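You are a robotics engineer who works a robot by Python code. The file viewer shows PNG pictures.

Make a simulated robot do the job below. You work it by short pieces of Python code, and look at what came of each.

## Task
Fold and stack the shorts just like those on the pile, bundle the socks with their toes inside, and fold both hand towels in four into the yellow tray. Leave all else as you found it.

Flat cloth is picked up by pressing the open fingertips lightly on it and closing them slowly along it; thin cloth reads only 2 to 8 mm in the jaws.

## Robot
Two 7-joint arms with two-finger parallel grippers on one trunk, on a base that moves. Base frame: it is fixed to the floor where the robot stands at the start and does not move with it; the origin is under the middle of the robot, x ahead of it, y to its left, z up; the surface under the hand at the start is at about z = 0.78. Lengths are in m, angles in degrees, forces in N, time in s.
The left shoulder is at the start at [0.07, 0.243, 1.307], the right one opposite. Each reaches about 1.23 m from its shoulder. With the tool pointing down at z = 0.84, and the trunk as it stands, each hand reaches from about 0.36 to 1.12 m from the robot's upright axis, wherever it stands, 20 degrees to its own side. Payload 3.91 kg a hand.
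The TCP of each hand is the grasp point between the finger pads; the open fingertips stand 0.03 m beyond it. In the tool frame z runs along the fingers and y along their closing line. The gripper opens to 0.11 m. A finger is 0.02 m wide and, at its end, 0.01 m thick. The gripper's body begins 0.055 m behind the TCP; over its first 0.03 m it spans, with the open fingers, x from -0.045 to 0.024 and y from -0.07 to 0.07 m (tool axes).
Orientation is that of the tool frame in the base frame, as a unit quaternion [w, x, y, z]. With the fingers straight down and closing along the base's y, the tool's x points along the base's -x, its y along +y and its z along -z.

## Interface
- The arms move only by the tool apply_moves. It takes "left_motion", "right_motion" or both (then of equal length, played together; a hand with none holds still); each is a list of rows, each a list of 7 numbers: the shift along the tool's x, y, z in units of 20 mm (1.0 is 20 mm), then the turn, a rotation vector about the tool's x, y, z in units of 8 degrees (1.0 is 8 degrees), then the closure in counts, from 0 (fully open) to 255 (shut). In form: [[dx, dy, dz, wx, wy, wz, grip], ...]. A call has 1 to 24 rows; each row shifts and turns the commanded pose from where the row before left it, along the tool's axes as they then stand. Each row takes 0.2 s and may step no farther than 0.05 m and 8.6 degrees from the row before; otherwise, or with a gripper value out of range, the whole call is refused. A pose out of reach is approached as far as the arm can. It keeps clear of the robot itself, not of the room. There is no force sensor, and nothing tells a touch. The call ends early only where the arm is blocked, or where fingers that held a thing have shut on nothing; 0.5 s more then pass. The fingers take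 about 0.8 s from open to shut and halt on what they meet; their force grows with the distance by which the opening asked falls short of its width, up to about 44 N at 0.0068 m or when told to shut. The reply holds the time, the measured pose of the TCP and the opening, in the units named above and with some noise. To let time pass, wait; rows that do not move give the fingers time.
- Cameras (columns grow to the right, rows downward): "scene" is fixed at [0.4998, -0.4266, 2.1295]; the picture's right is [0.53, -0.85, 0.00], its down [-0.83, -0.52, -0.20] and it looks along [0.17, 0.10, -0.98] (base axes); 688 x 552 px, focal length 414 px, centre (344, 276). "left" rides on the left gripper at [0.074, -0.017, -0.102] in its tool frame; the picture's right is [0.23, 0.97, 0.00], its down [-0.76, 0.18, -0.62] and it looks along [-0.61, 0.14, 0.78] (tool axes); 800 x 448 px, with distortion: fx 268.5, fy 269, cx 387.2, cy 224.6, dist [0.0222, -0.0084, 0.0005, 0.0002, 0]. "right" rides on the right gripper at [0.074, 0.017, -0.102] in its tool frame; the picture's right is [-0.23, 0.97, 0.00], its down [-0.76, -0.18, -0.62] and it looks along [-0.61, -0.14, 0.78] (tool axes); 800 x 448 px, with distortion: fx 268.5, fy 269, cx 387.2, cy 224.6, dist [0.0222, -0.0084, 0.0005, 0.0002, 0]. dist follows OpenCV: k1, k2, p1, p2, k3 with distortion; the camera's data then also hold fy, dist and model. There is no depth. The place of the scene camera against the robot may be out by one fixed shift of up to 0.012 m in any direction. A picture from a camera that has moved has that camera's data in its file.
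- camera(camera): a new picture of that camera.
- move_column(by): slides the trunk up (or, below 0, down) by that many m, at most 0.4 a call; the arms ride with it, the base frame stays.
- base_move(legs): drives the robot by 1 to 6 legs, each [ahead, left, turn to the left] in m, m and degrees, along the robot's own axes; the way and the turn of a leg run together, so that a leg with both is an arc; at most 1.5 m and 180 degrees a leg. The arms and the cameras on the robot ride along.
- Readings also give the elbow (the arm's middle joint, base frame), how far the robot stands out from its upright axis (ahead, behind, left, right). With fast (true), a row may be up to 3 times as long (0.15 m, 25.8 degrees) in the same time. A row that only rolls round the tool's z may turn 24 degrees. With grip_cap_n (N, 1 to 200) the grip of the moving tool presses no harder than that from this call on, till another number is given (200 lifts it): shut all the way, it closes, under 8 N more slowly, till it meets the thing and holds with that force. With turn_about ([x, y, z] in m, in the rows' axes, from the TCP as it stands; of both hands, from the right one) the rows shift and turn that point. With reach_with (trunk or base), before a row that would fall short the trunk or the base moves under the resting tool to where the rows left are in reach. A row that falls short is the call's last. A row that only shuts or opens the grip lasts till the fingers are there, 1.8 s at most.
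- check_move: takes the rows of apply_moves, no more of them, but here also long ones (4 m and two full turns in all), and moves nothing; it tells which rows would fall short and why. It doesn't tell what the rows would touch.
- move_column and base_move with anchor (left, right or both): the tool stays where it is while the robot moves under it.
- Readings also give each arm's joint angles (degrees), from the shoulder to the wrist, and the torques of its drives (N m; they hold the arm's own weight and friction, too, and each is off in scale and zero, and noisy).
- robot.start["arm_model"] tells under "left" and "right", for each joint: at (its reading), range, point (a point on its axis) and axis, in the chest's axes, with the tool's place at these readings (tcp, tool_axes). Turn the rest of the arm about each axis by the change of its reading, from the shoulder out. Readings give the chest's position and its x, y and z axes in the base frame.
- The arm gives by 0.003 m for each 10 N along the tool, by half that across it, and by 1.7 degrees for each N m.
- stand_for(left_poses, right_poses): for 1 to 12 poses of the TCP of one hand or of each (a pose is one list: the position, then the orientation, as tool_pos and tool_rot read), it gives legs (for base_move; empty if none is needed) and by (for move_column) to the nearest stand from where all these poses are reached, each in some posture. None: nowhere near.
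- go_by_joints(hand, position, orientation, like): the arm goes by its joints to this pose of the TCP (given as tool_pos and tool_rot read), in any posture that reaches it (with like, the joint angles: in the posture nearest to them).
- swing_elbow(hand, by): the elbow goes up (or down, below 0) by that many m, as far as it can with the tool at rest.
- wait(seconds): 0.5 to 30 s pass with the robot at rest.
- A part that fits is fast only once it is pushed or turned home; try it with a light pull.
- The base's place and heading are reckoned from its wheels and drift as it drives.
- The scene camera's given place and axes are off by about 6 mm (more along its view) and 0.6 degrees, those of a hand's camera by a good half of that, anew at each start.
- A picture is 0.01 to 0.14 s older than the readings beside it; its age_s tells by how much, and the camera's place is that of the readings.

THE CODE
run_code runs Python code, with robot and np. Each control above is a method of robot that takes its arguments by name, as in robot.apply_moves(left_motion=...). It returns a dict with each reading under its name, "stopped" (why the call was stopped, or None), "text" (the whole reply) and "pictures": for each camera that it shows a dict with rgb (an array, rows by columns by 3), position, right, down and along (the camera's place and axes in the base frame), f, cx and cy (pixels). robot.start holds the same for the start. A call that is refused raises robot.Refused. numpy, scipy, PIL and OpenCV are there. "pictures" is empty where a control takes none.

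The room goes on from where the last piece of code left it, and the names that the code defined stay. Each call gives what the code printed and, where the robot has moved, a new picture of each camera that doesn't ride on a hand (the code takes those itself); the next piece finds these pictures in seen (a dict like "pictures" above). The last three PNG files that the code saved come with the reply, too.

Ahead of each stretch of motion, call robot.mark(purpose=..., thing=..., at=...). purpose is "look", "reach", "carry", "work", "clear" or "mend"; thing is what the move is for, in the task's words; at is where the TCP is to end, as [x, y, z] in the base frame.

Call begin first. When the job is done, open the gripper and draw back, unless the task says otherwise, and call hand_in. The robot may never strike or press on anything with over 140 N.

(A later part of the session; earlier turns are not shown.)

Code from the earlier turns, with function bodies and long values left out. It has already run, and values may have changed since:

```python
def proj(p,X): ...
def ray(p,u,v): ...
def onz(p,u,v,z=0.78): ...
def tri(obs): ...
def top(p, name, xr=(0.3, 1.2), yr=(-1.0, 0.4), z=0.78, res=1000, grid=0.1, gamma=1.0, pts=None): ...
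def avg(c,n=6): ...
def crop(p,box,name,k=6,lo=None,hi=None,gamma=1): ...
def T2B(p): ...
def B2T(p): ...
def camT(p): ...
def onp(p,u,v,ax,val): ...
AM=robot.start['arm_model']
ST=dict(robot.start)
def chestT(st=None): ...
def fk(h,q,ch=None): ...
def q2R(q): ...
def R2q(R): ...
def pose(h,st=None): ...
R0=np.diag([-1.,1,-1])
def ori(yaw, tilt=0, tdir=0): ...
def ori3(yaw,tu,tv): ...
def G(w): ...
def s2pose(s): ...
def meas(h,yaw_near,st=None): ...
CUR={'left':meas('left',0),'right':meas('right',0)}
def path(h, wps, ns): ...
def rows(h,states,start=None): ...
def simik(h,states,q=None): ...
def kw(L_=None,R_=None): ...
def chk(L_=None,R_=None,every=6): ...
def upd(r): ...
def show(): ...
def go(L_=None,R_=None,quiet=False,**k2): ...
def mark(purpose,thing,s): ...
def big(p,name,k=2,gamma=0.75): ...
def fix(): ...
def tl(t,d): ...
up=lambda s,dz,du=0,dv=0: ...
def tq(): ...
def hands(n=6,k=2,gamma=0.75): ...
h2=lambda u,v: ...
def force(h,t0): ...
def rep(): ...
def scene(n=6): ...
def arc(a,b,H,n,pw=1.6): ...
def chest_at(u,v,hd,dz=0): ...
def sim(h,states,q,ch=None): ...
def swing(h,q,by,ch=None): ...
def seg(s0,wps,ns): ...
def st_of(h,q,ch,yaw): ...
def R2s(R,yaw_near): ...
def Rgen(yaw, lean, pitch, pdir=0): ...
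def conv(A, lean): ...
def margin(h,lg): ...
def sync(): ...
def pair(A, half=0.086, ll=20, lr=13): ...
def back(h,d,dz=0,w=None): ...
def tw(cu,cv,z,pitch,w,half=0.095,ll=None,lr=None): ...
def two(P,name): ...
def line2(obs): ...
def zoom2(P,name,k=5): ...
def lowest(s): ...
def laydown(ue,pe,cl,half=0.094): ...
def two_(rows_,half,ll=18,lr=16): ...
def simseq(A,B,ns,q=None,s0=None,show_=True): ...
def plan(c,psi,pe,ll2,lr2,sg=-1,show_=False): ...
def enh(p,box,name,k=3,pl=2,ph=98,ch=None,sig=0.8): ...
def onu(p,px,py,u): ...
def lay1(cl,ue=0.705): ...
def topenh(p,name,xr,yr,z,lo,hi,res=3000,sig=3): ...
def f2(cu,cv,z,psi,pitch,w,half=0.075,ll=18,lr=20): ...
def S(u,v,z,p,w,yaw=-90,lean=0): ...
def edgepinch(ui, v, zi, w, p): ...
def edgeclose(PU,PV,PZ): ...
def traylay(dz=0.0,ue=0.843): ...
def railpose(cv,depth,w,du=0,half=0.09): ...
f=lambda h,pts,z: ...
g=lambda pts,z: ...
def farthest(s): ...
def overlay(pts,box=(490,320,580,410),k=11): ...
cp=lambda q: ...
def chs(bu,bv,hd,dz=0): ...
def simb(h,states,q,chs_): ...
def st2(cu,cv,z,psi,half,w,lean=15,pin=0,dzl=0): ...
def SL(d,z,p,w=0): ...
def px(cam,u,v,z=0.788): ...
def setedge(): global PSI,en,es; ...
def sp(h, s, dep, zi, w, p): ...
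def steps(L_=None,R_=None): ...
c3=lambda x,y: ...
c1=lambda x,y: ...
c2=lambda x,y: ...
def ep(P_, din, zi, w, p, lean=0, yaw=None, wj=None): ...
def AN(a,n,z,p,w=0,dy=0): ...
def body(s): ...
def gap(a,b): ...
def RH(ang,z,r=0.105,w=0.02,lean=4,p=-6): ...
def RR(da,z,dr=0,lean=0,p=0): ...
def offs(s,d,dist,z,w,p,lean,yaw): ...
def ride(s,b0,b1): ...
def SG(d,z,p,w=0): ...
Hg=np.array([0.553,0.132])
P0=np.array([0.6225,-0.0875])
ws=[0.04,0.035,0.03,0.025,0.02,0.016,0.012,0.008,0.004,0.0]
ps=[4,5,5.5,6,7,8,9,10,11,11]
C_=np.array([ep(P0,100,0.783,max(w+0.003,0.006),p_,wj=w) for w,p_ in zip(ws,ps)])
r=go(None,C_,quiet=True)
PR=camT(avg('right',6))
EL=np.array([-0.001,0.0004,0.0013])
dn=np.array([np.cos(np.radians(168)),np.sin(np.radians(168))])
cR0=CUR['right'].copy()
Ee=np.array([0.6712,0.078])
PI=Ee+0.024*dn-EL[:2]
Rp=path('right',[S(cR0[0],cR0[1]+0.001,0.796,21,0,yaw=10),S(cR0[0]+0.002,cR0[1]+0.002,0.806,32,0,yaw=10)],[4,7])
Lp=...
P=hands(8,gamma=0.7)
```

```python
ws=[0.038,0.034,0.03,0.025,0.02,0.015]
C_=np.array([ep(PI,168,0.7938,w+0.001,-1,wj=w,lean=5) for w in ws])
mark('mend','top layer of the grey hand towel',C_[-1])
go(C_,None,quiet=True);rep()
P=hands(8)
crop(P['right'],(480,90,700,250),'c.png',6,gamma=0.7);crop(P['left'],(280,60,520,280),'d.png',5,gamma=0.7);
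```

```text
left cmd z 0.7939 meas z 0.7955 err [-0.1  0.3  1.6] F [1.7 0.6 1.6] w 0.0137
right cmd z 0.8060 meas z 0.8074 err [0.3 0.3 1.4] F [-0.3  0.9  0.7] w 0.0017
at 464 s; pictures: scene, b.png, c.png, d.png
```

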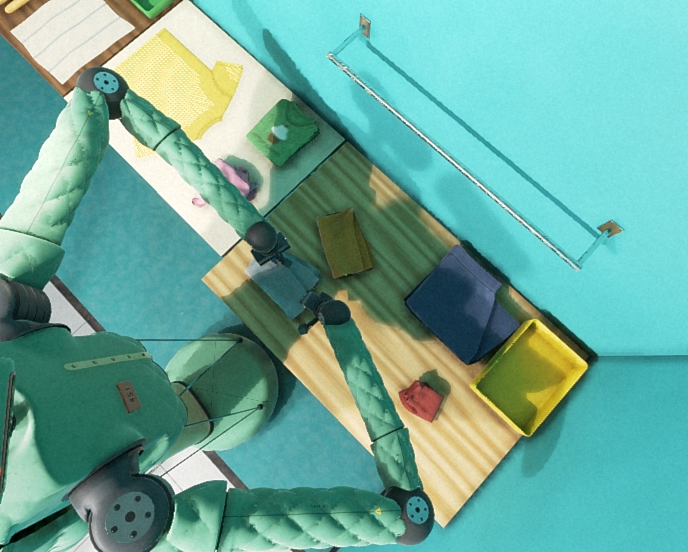

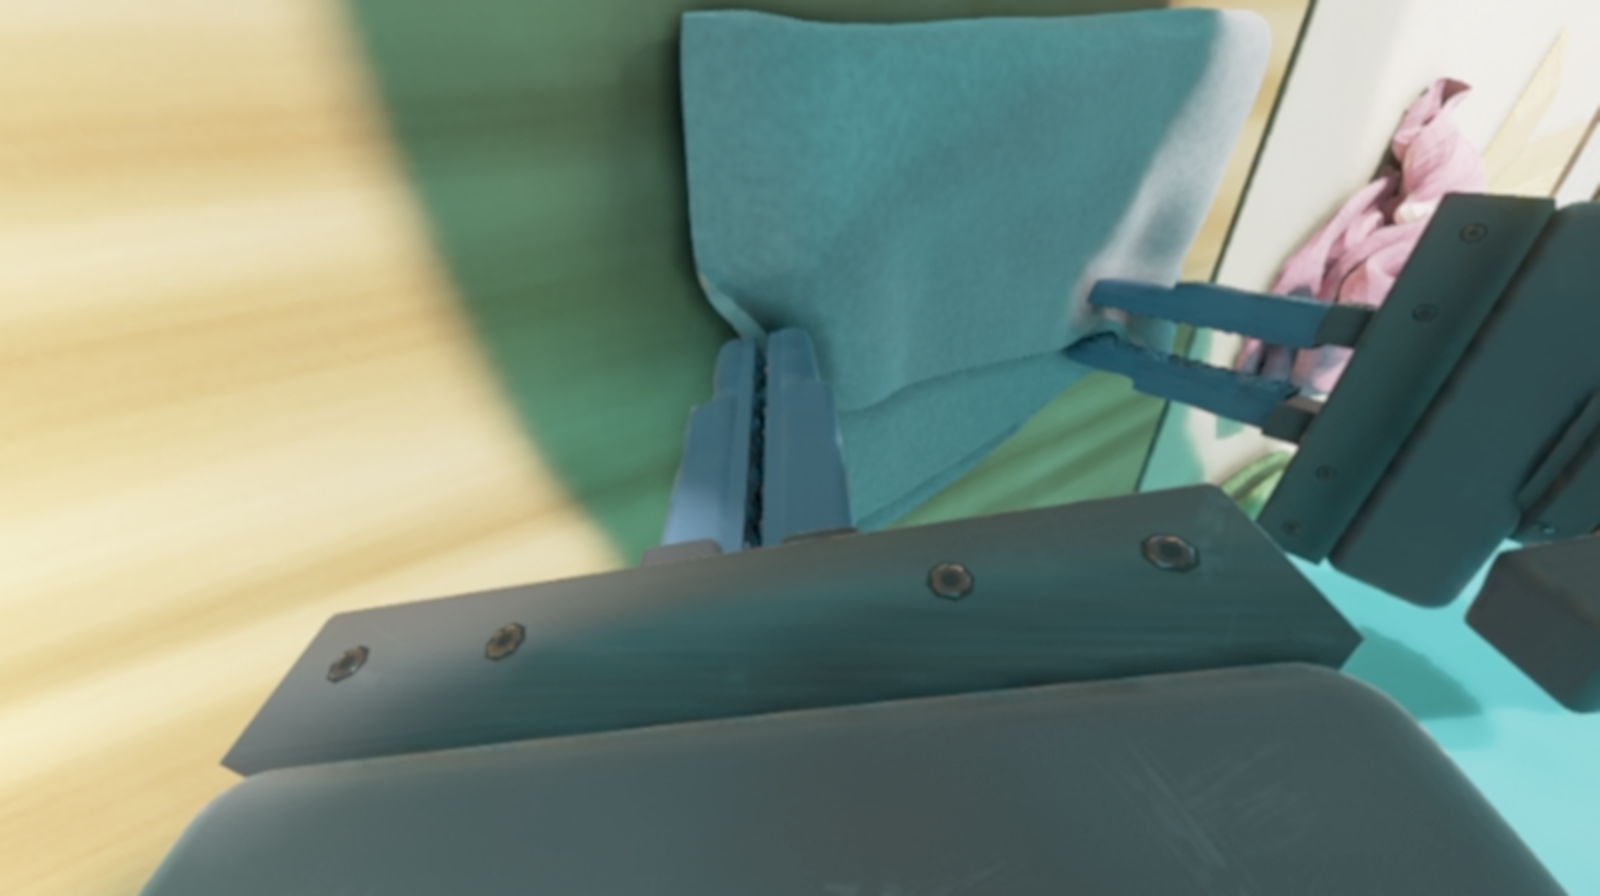

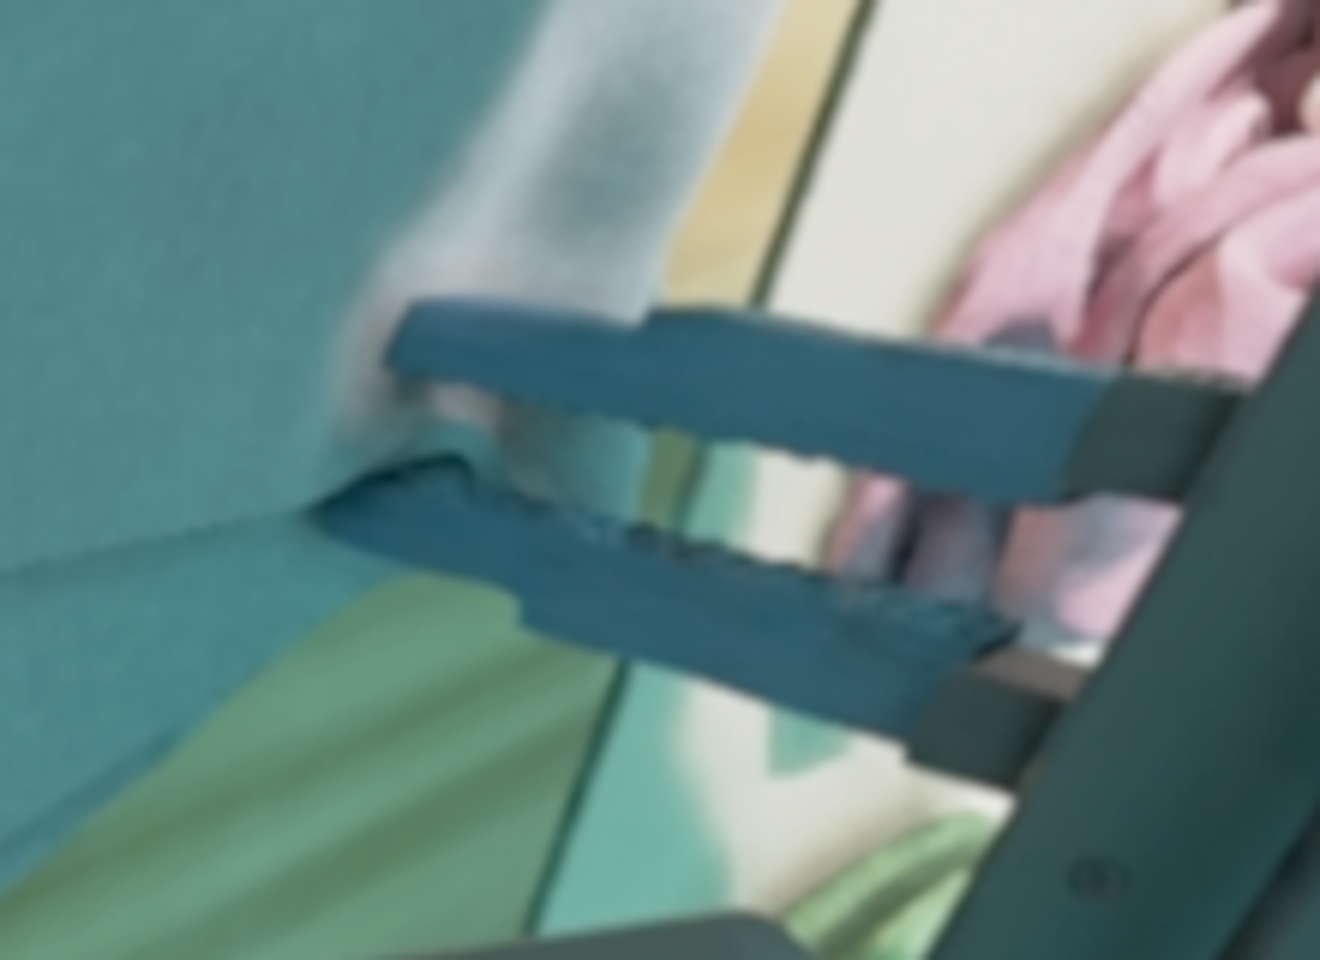

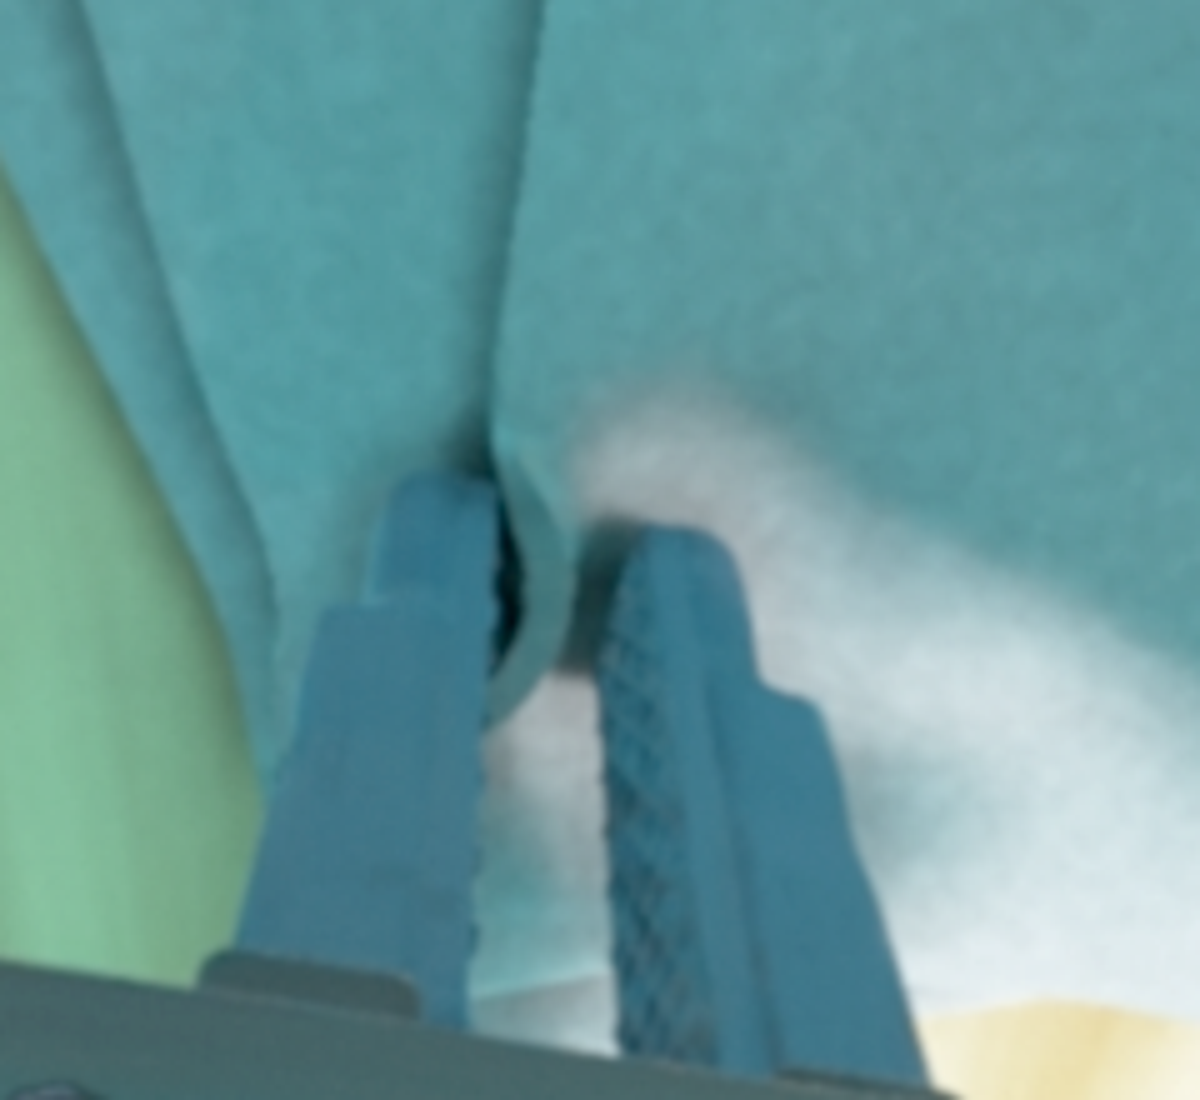

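```python
C_=np.array([ep(PI,168,0.7945,max(w+0.001,0.005),0,wj=w,lean=5) for w in [0.01,0.005,0.0,0.0]])
r=go(C_,None,quiet=True)
if r['stopped']: fix()
rep()
Hg=np.array([0.551,0.128])
def rotH(s,da,z,dr=0):
    d=s[:2]-Hg;r_=np.linalg.norm(d);a=np.arctan2(d[1],d[0])+np.radians(da);return Hg+(r_+dr)*np.array([np.cos(a),np.sin(a)])
cL=CUR['left'].copy();cR=CUR['right'].copy()
fL=lambda da,z,p,ln,dr=0:S(*rotH(cL,da,z,dr),z,p,0,yaw=78+da,lean=ln)
fR=lambda da,z,p,dr=0:S(*rotH(cR,da,z,dr),z,p,0,yaw=10+da)
Lp=path('left',[fL(1,0.81,3,8),fL(10,0.818,6,9),fL(17,0.813,7,9),fL(19,0.806,6,9)],[3,5,4,3])
Rp=path('right',[fR(1,0.825,32,-0.001),fR(10,0.84,30,-0.003),fR(17,0.822,29,-0.002),fR(19,0.806,28,-0.002)],[3,5,4,3])
steps(Lp,Rp);print(robot.check_move(**kw(Lp,Rp))['text'],min(gap(a,b) for a,b in zip(Lp,Rp)),margin('right',sim('right',Rp,ST['right_joint angles'])),Rp[-1])
assert ST['left_gripper_width']>0.001
mark('mend','top layer of the grey hand towel',Rp[-1])
go(Lp,Rp)
P=hands(8,gamma=0.7);p=scene(8)
top(p,'t.png',xr=(0.45,0.82),yr=(-0.22,0.2),z=0.795,res=2400,grid=0.05,gamma=0.7);
```

```text
left cmd z 0.7945 meas z 0.7960 err [-0.4 -0.1  1.5] F [ 2.2 -1.4 -0. ] w 0.0025
right cmd z 0.8060 meas z 0.8074 err [0.3 0.3 1.4] F [0.2 1.  0. ] w 0.0017
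left_motion 15 max step 0.006 m 2.3 deg
right_motion 15 max step 0.010 m 2.3 deg
every row is in reach 0.04780299560818553 margin [98. 59. 47. 29. 72. 56. 17.] elbow zmin 1.16 vmin -0.63 err 0.000 maxdq 3 [  0.6902  -0.0509   0.806   29.     -13.5747  24.4894   0.    ]
left tip [ 0.6596  0.1172  0.8074 97.235  -5.0393 -9.5054  0.0025] err mm [-1.  -0.   1.4] elbow [0.58 0.59 1.26] q [  86.   47. -119.  119. -102.   55.   -4.]
right tip [  0.6905  -0.0501   0.8076  28.7943 -13.4135  24.6426   0.0017] err mm [0.3 0.9 1.6] elbow [ 0.5  -0.56  1.16] q [  72.   36. -100.  104.  -84.   59. -154.]
at 470 s; pictures: scene, a.png, b.png, t.png
```

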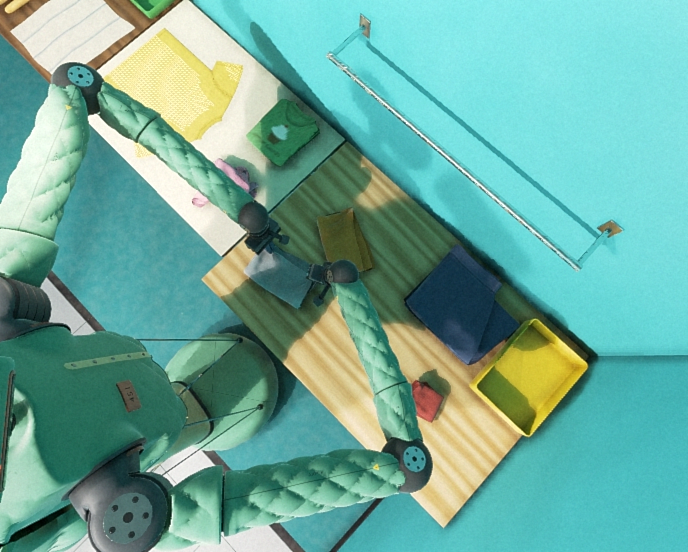

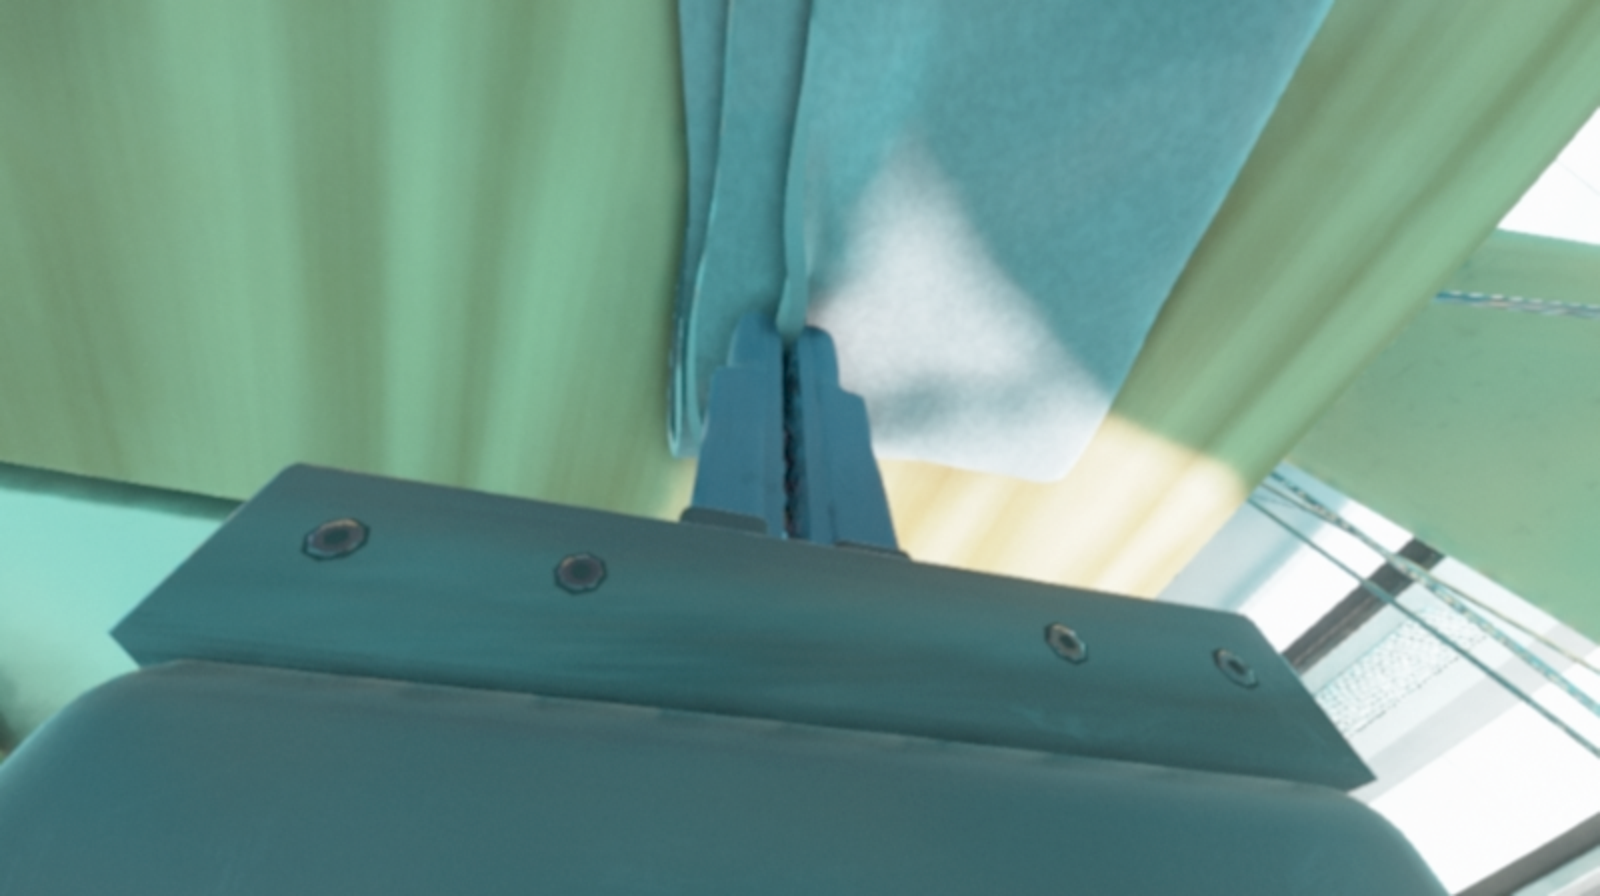

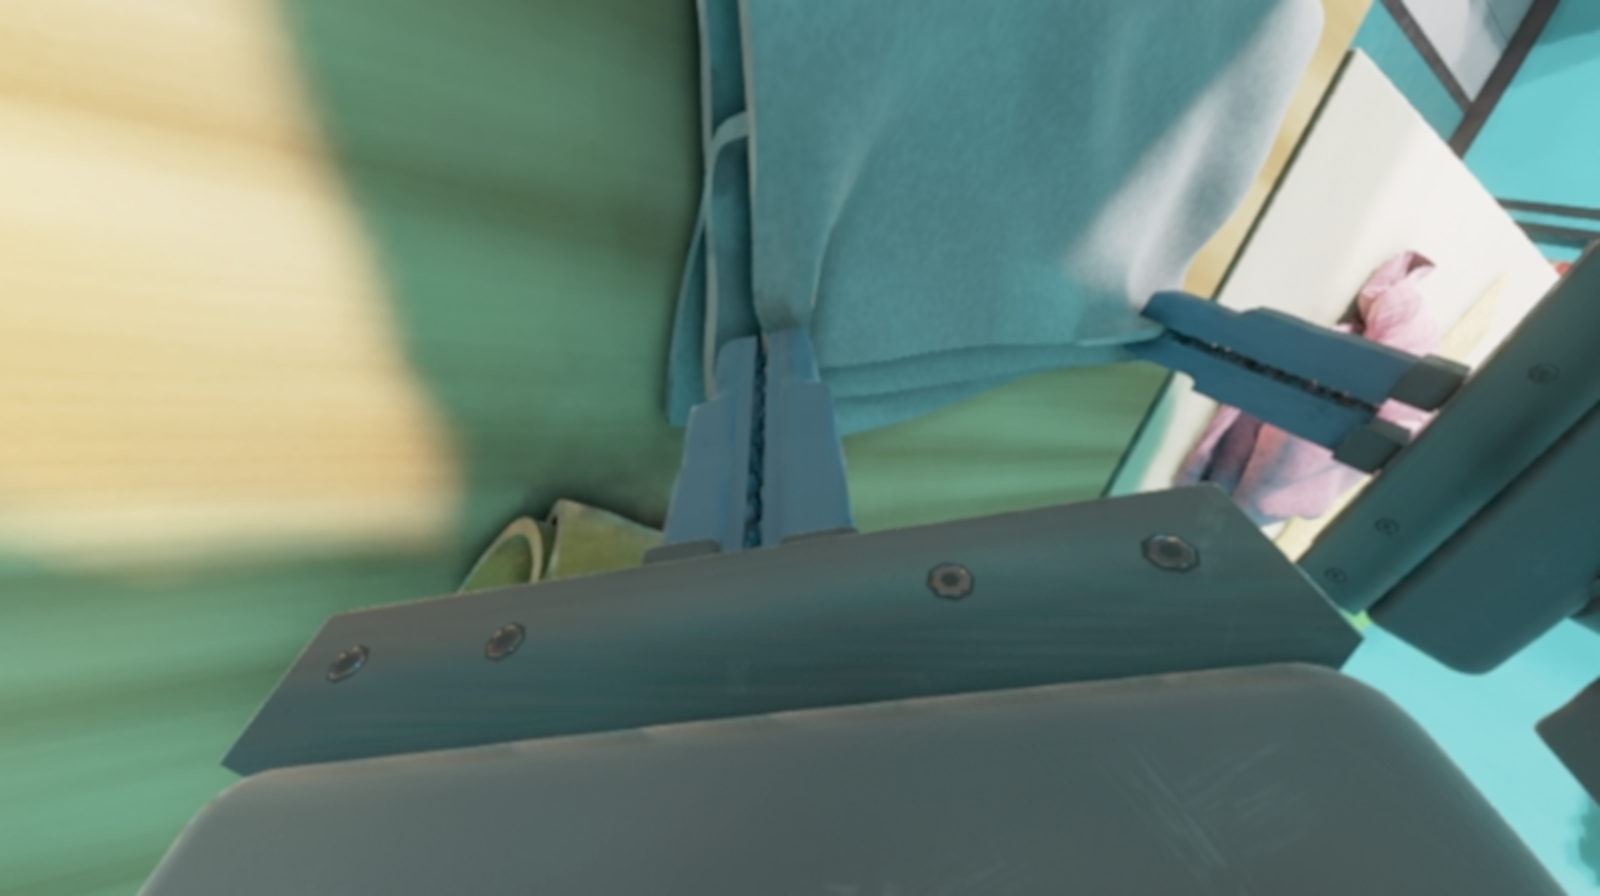

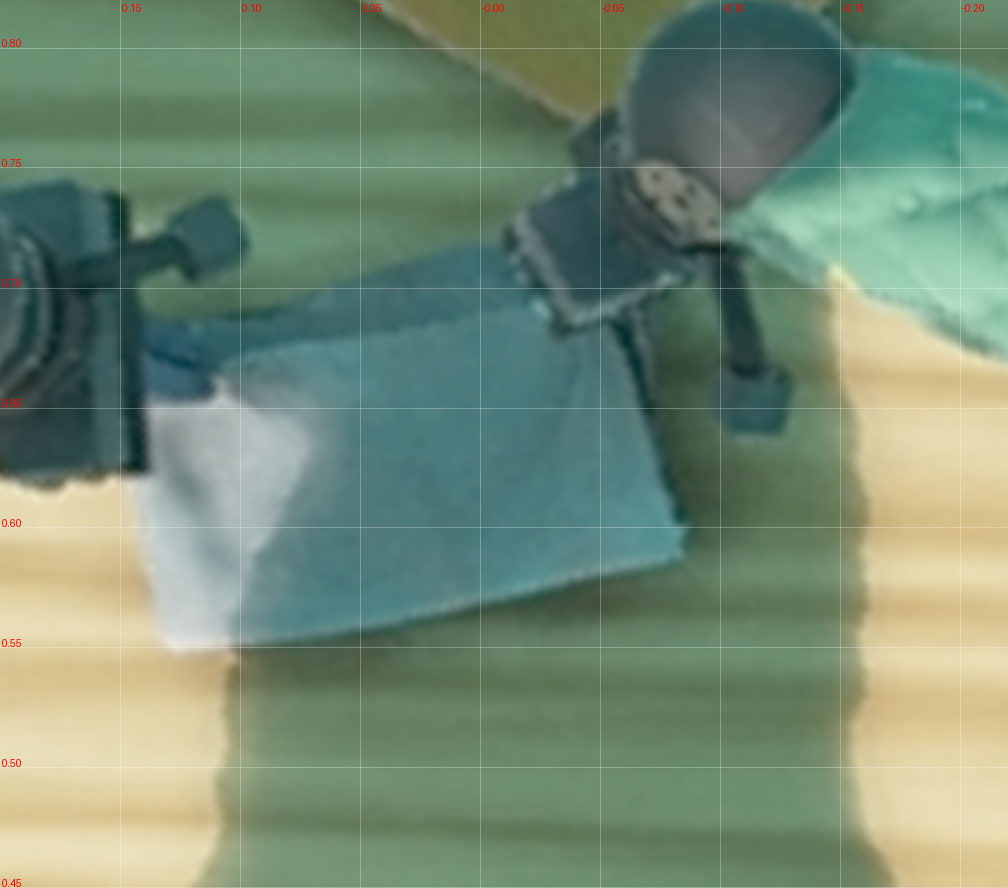

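```python
eL=fL(20.5,0.803,5,9);eR=fR(20.5,0.80,27,-0.002)
dl=np.array([np.cos(np.radians(188.5)),np.sin(np.radians(188.5))]);dr_=np.array([np.cos(np.radians(120.5)),np.sin(np.radians(120.5))])
Lp=path('left',[eL,offs(eL,dl,0.01,0.805,0.024,1,9,98.5),offs(eL,dl,0.02,0.819,0.03,0,9,98.5),offs(eL,dl,0.022,0.865,0.04,0,9,104)],[2,4,3,4])
Lp[-4:,1]+=np.array([0.002,0.007,0.015,0.025])
Rp=path('right',[eR,offs(eR,dr_,0.011,0.805,0.024,16,0,30.5),offs(eR,dr_,0.024,0.818,0.03,12,0,30),offs(eR,dr_,0.04,0.86,0.04,12,0,22)],[2,4,3,4])
steps(Lp,Rp);print(robot.check_move(**kw(Lp,Rp))['text'],min(gap(a,b) for a,b in zip(Lp,Rp)))
assert min(gap(a,b) for a,b in zip(Lp,Rp))>0.028
mark('clear','grey hand towel',Rp[-1])
go(Lp,Rp)
P=hands(8,gamma=0.7);p=scene(8)
top(p,'t.png',xr=(0.45,0.82),yr=(-0.22,0.2),z=0.795,res=2400,grid=0.05,gamma=0.7);
```

```text
left_motion 13 max step 0.018 m 2.1 deg
right_motion 13 max step 0.014 m 3.4 deg
every row is in reach 0.04321846629506839
left tip [  0.6825   0.1487   0.8664 104.3128   1.948   -8.6225   0.0406] err mm [-0.1  0.4  1.4] elbow [0.55 0.63 1.29] q [  91.   52. -118.  123. -106.   58.    5.]
right tip [ 0.7152 -0.0814  0.8614 22.1295 -4.8345 11.3705  0.0403] err mm [0.1 0.3 1.4] elbow [ 0.52 -0.56  1.22] q [  81.   36. -103.  109.  -95.   66. -136.]
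at 474 s; pictures: scene, a.png, b.png, t.png
```

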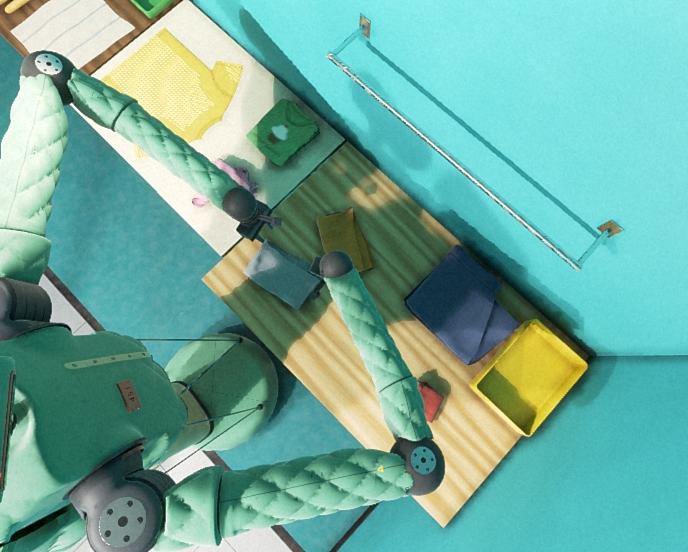

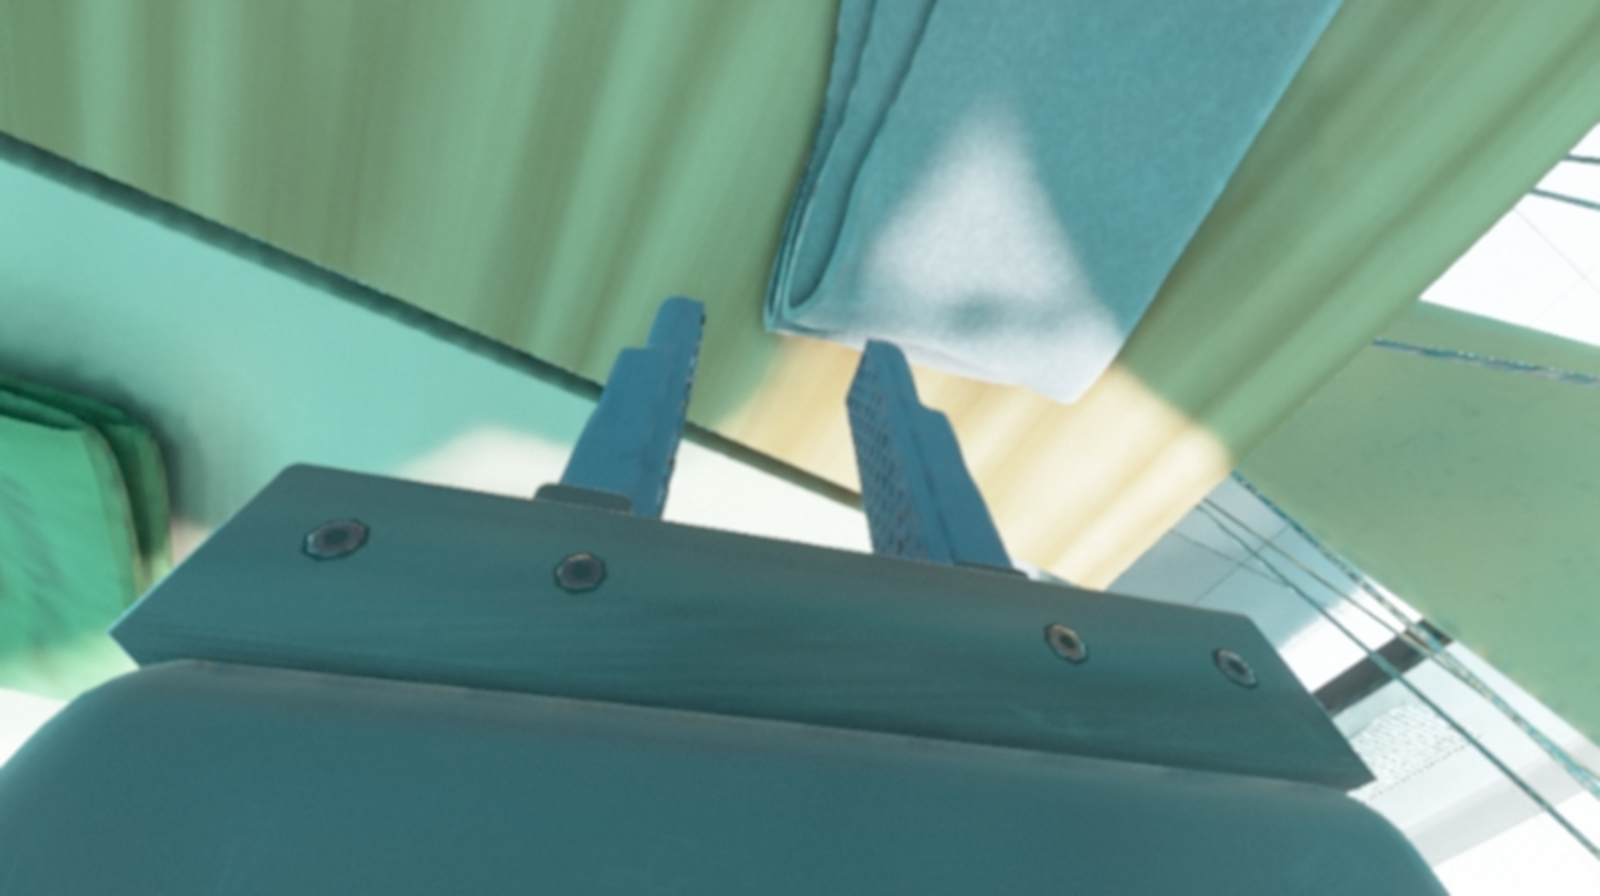

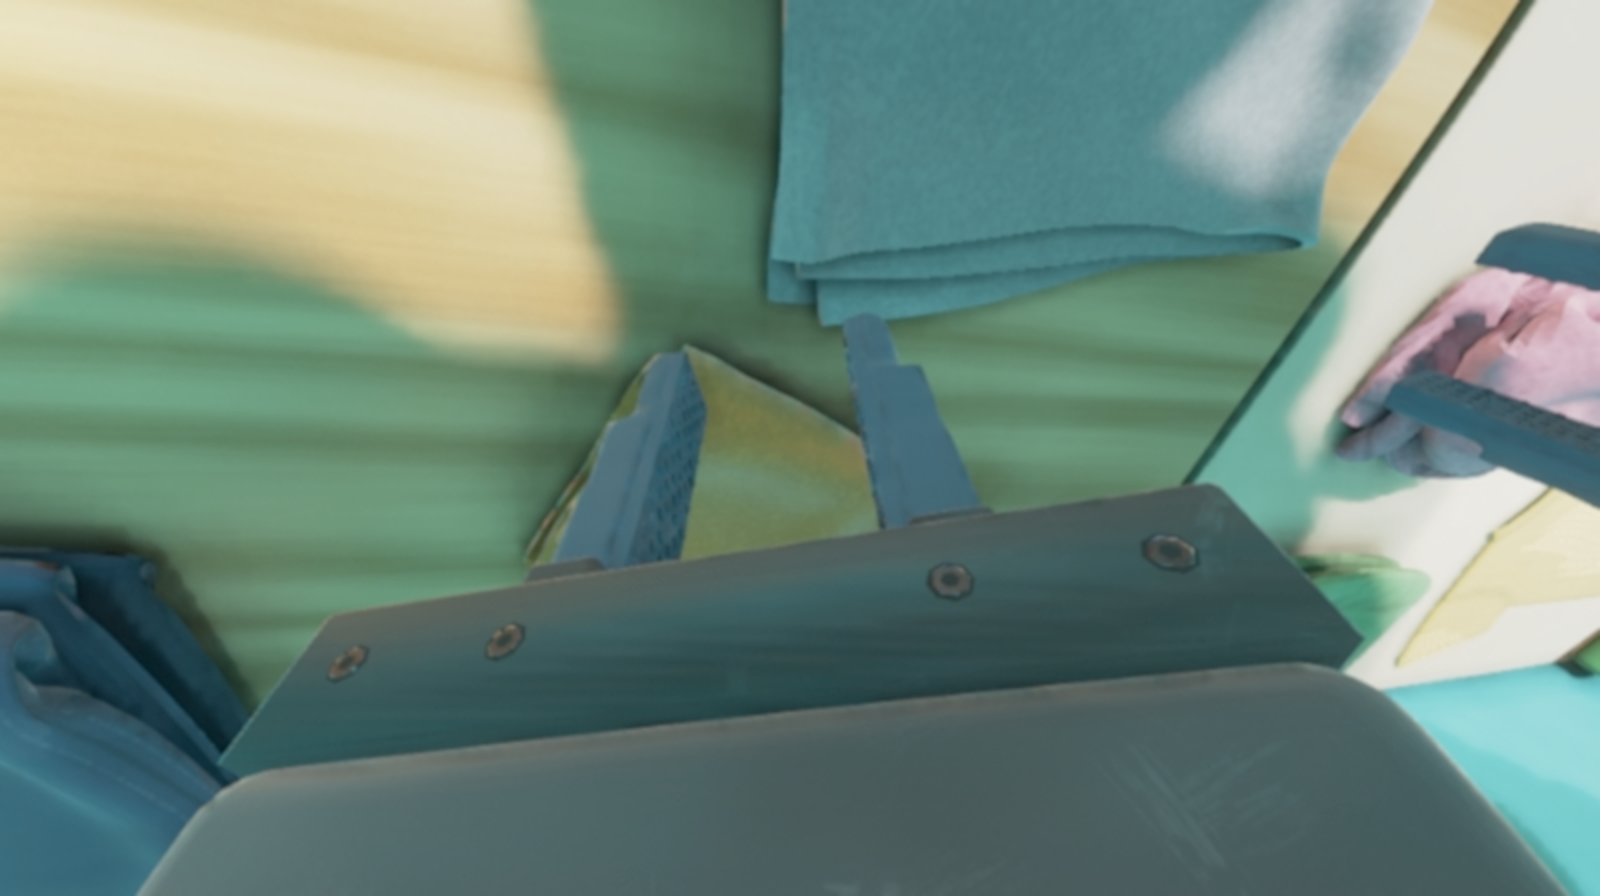

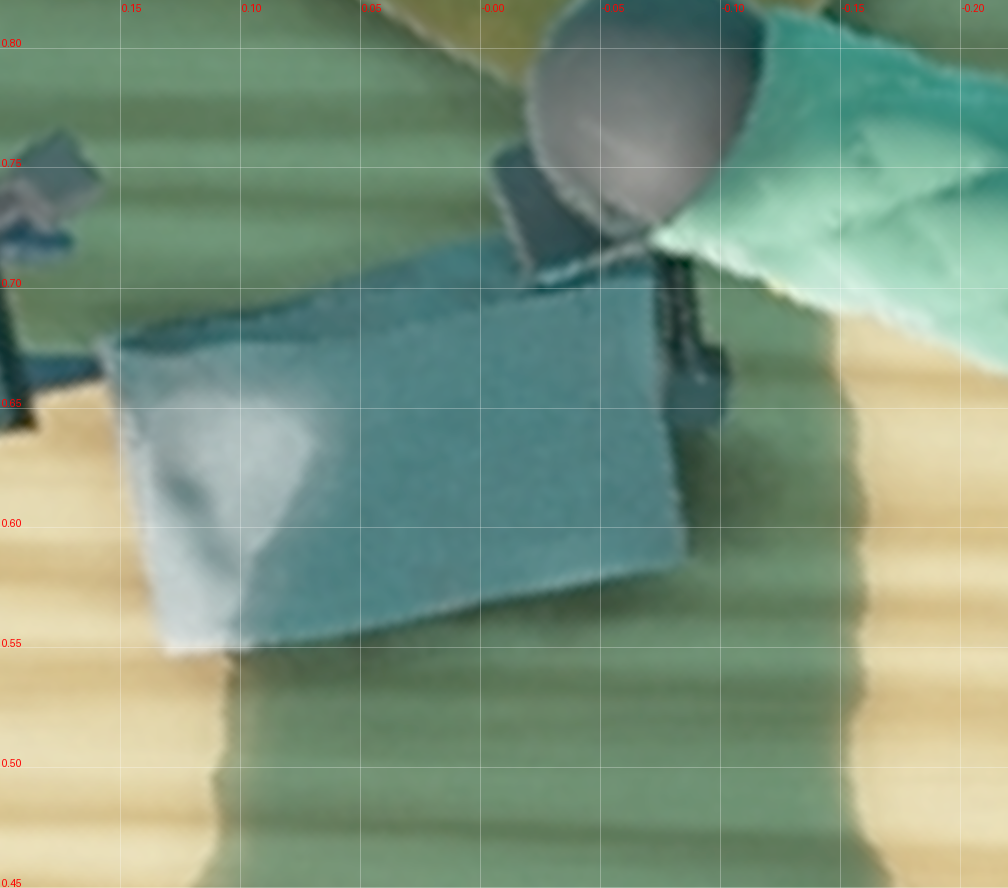

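```python
def st3(cu,cv,z,psi,half,pin,lL,lR,w=0):
    d=half*np.array([np.cos(np.radians(psi)),np.sin(np.radians(psi))]);out=[]
    for sg,yaw,ln in((1,psi+90,lL),(-1,psi-90,lR)):
        R=ori(0,ln,psi-90)@R0@ori(0,pin,psi+(180 if sg>0 else 0))@R0@ori(yaw)
        out.append(np.array([cu+sg*d[0],cv+sg*d[1],z,*R2s(R,yaw),w]))
    return out
c_=chestT();b0=np.array([c_[0][0]-0.009,c_[0][1]-0.002,np.degrees(np.arctan2(c_[1][1,0],c_[1][0,0])),0]);print(b0)
def trial(b1,Q1,lL=12,lR=6,pk=(0.632,0.038,99),verbose=False,q0=None,s0=None,bs=None):
    b1=np.array(b1,float);bs=b0 if bs is None else np.array(bs,float);out=[]
    W1=[st3(*pk[:2],0.79,pk[2],0.082,22,4,0),st3(*pk[:2],0.88,pk[2]-3,0.07,20,4,0),st3(*Q1[:2],0.96,Q1[2],0.068,20,8,3)]
    W3=[st3(0.92,-0.62,0.965,10,0.068,18,lL,lR),st3(0.935,-0.742,0.93,0,0.068,16,lL,lR),st3(0.935,-0.742,0.808,0,0.08,8,lL,lR)]
    for i,h in enumerate(('left','right')):
        S1=seg(CUR[h] if s0 is None else s0[h],[w[i] for w in W1],[12,5,12]);l1=sim(h,S1,ST[h+'_joint angles'] if q0 is None else q0[h],chs(*bs))
        l2=simb(h,[S1[-1]]*15,l1[-1][0],[chs(*(bs+(b1-bs)*(k+1)/15)) for k in range(15)])
        S3=seg(S1[-1],[w[i] for w in W3],[12,6,6]);l3=sim(h,S3,l2[-1][0],chs(*b1))
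        lg=l1+l2+l3;rg=np.array(AM[h]['range']);Q=np.array([l[0] for l in lg]);E_=np.array([l[1] for l in lg]);m=np.minimum(Q-rg[:,0],rg[:,1]-Q).min(0)
        out.append('%s m%s v%.3f z%.2f e%.3f'%(h[0],m.round().astype(int),E_[:,1].min(),E_[:,2].min(),max(l[2] for l in lg)))
        if verbose:
            for l in (l1[11],l1[-1],l2[-1],l3[11],l3[17],l3[-1]): print('     ',h,l[0].round(),l[1].round(2))
    print(b1,*out)
for b1 in [(0.13,-0.05,-55,0),(0.13,-0.05,-55,-0.08),(0.14,-0.08,-55,0),(0.14,-0.08,-55,-0.08),(0.14,-0.06,-60,0),(0.14,-0.10,-58,0),(0.14,-0.08,-50,-0.08)]:
    trial(b1,(0.80,-0.28,45))
```

```text
[ 0.061   0.0201 -6.0103  0.    ]
[  0.13  -0.05 -55.     0.  ] l m[83 37 30 13 37 38 78] v-0.299 z1.16 e0.000 r m[87 16 43 22 60 49 37] v-0.714 z1.16 e0.000
[  0.13  -0.05 -55.    -0.08] l m[82 37 30 13 37 34 78] v-0.266 z1.13 e0.000 r m[82 19 43 22 61 45 37] v-0.715 z1.13 e0.000
[  0.14  -0.08 -55.     0.  ] l m[83 37 30 13 37 40 78] v-0.270 z1.17 e0.000 r m[87 19 43 22 60 49 37] v-0.720 z1.16 e0.000
[  0.14  -0.08 -55.    -0.08] l m[82 37 30 13 37 36 78] v-0.248 z1.14 e0.000 r m[82 21 43 22 61 45 37] v-0.722 z1.13 e0.000
[  0.14  -0.06 -60.     0.  ] l m[83 37 30 13 37 41 78] v-0.267 z1.17 e0.000 r m[88  9 43 22 60 49 37] v-0.715 z1.16 e0.000
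[  0.14  -0.1  -58.     0.  ] l m[83 37 30 13 37 42 78] v-0.260 z1.17 e0.000 r m[88 14 43 22 60 49 37] v-0.722 z1.16 e0.000
[  0.14  -0.08 -50.    -0.08] l m[82 37 30 13 37 34 78] v-0.260 z1.13 e0.000 r m[82 28 43 22 61 45 37] v-0.741 z1.14 e0.000
at 474 s; pictures: none, as the robot has not moved
```

```python
trial((0.135,-0.07,-55,0),(0.80,-0.28,45),verbose=True)
PSg=99.3;ER=np.array([0.0002,0.0003,0.0014]);EL=np.array([-0.0003,0.0004,0.0014])
QR=np.array([0.645,-0.040]);QL=np.array([0.619,0.116])
def eR_(zi,w,p,wj=None): return ep(QR,PSg,zi,w,p,wj=wj)
def eL_(zi,w,p,wj=None): return ep(QL,PSg+180,zi,w,p,yaw=PSg+90,wj=wj)
Lp=path('left',[ep(QL+np.array([0.01,0.012]),PSg+180,0.85,0.046,8,yaw=PSg+62),eL_(0.818,0.05,10)],[9,5])
Rp=path('right',[ep(QR+np.array([0.012,-0.012]),PSg,0.85,0.05,11,yaw=PSg-87),eR_(0.82,0.055,11)],[9,5])
steps(Lp,Rp);print(robot.check_move(**kw(Lp,Rp))['text'],min(gap(a,b) for a,b in zip(Lp,Rp)))
assert min(gap(a,b) for a,b in zip(Lp,Rp))>0.03
mark('reach','grey hand towel',Rp[-1])
go(Lp,Rp);t0={h:np.array(ST[h+'_joint torques']) for h in CUR}
P=hands(8,gamma=0.7)
a=top(P['right'],'t1.png',xr=(0.52,0.76),yr=(-0.12,0.2),z=0.798,res=3200,grid=0.02,gamma=0.7,pts=[QR,QL])
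```

```text
left [  68.   56. -106.  126. -127.   49.   94.] [0.5  0.66 1.17]
      left [ 82.  14. -94.  79. -81.  67.  22.] [0.69 0.3  1.23]
      left [ 81.  93. -99. 125. -89.  57.  37.] [0.83 0.32 1.3 ]
      left [ 83.  49. -94.  72. -72.  70.  -9.] [ 0.91 -0.08  1.26]
      left [ 81.  28. -92.  40. -70.  76. -29.] [ 0.84 -0.26  1.23]
      left [ 75.  24. -95.  34. -75.  65. -30.] [ 0.82 -0.28  1.17]
      right [  71.   38. -104.  112. -103.   53. -120.] [ 0.49 -0.57  1.16]
      right [  82.   63.  -97.  115. -103.   59.  -86.] [ 0.33 -0.71  1.27]
      right [  81.    2.  -97.   99. -102.   64.  -91.] [ 0.31 -0.69  1.22]
      right [  83.    4.  -95.   72. -102.   65.  -85.] [ 0.29 -0.7   1.24]
      right [  81.    1.  -95.   55. -101.   65.  -89.] [ 0.31 -0.68  1.22]
      right [  75.   -6.  -98.   42. -101.   66.  -94.] [ 0.35 -0.63  1.16]
[  0.135  -0.07  -55.      0.   ] l m[83 37 30 13 37 39 78] v-0.278 z1.17 e0.000 r m[87 17 43 22 60 49 37] v-0.718 z1.16 e0.000
left_motion 14 max step 0.009 m 6.8 deg
right_motion 14 max step 0.008 m 1.4 deg
every row is in reach 0.09138430224035758
left tip [  0.6143   0.1401   0.8146 189.3243   1.3703  -9.6668   0.0496] err mm [-0.7 -0.2  1. ] elbow [0.53 0.64 1.22] q [  77.   54. -110.  128. -117.   61.   95.]
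right tip [ 0.6496 -0.0661  0.8162  9.3214 -1.9871 11.0703  0.0535] err mm [0.3 0.6 1.4] elbow [ 0.51 -0.57  1.19] q [  77.   37. -106.  115. -106.   63. -114.]
at 477 s; pictures: scene, a.png, b.png, t1.png
```

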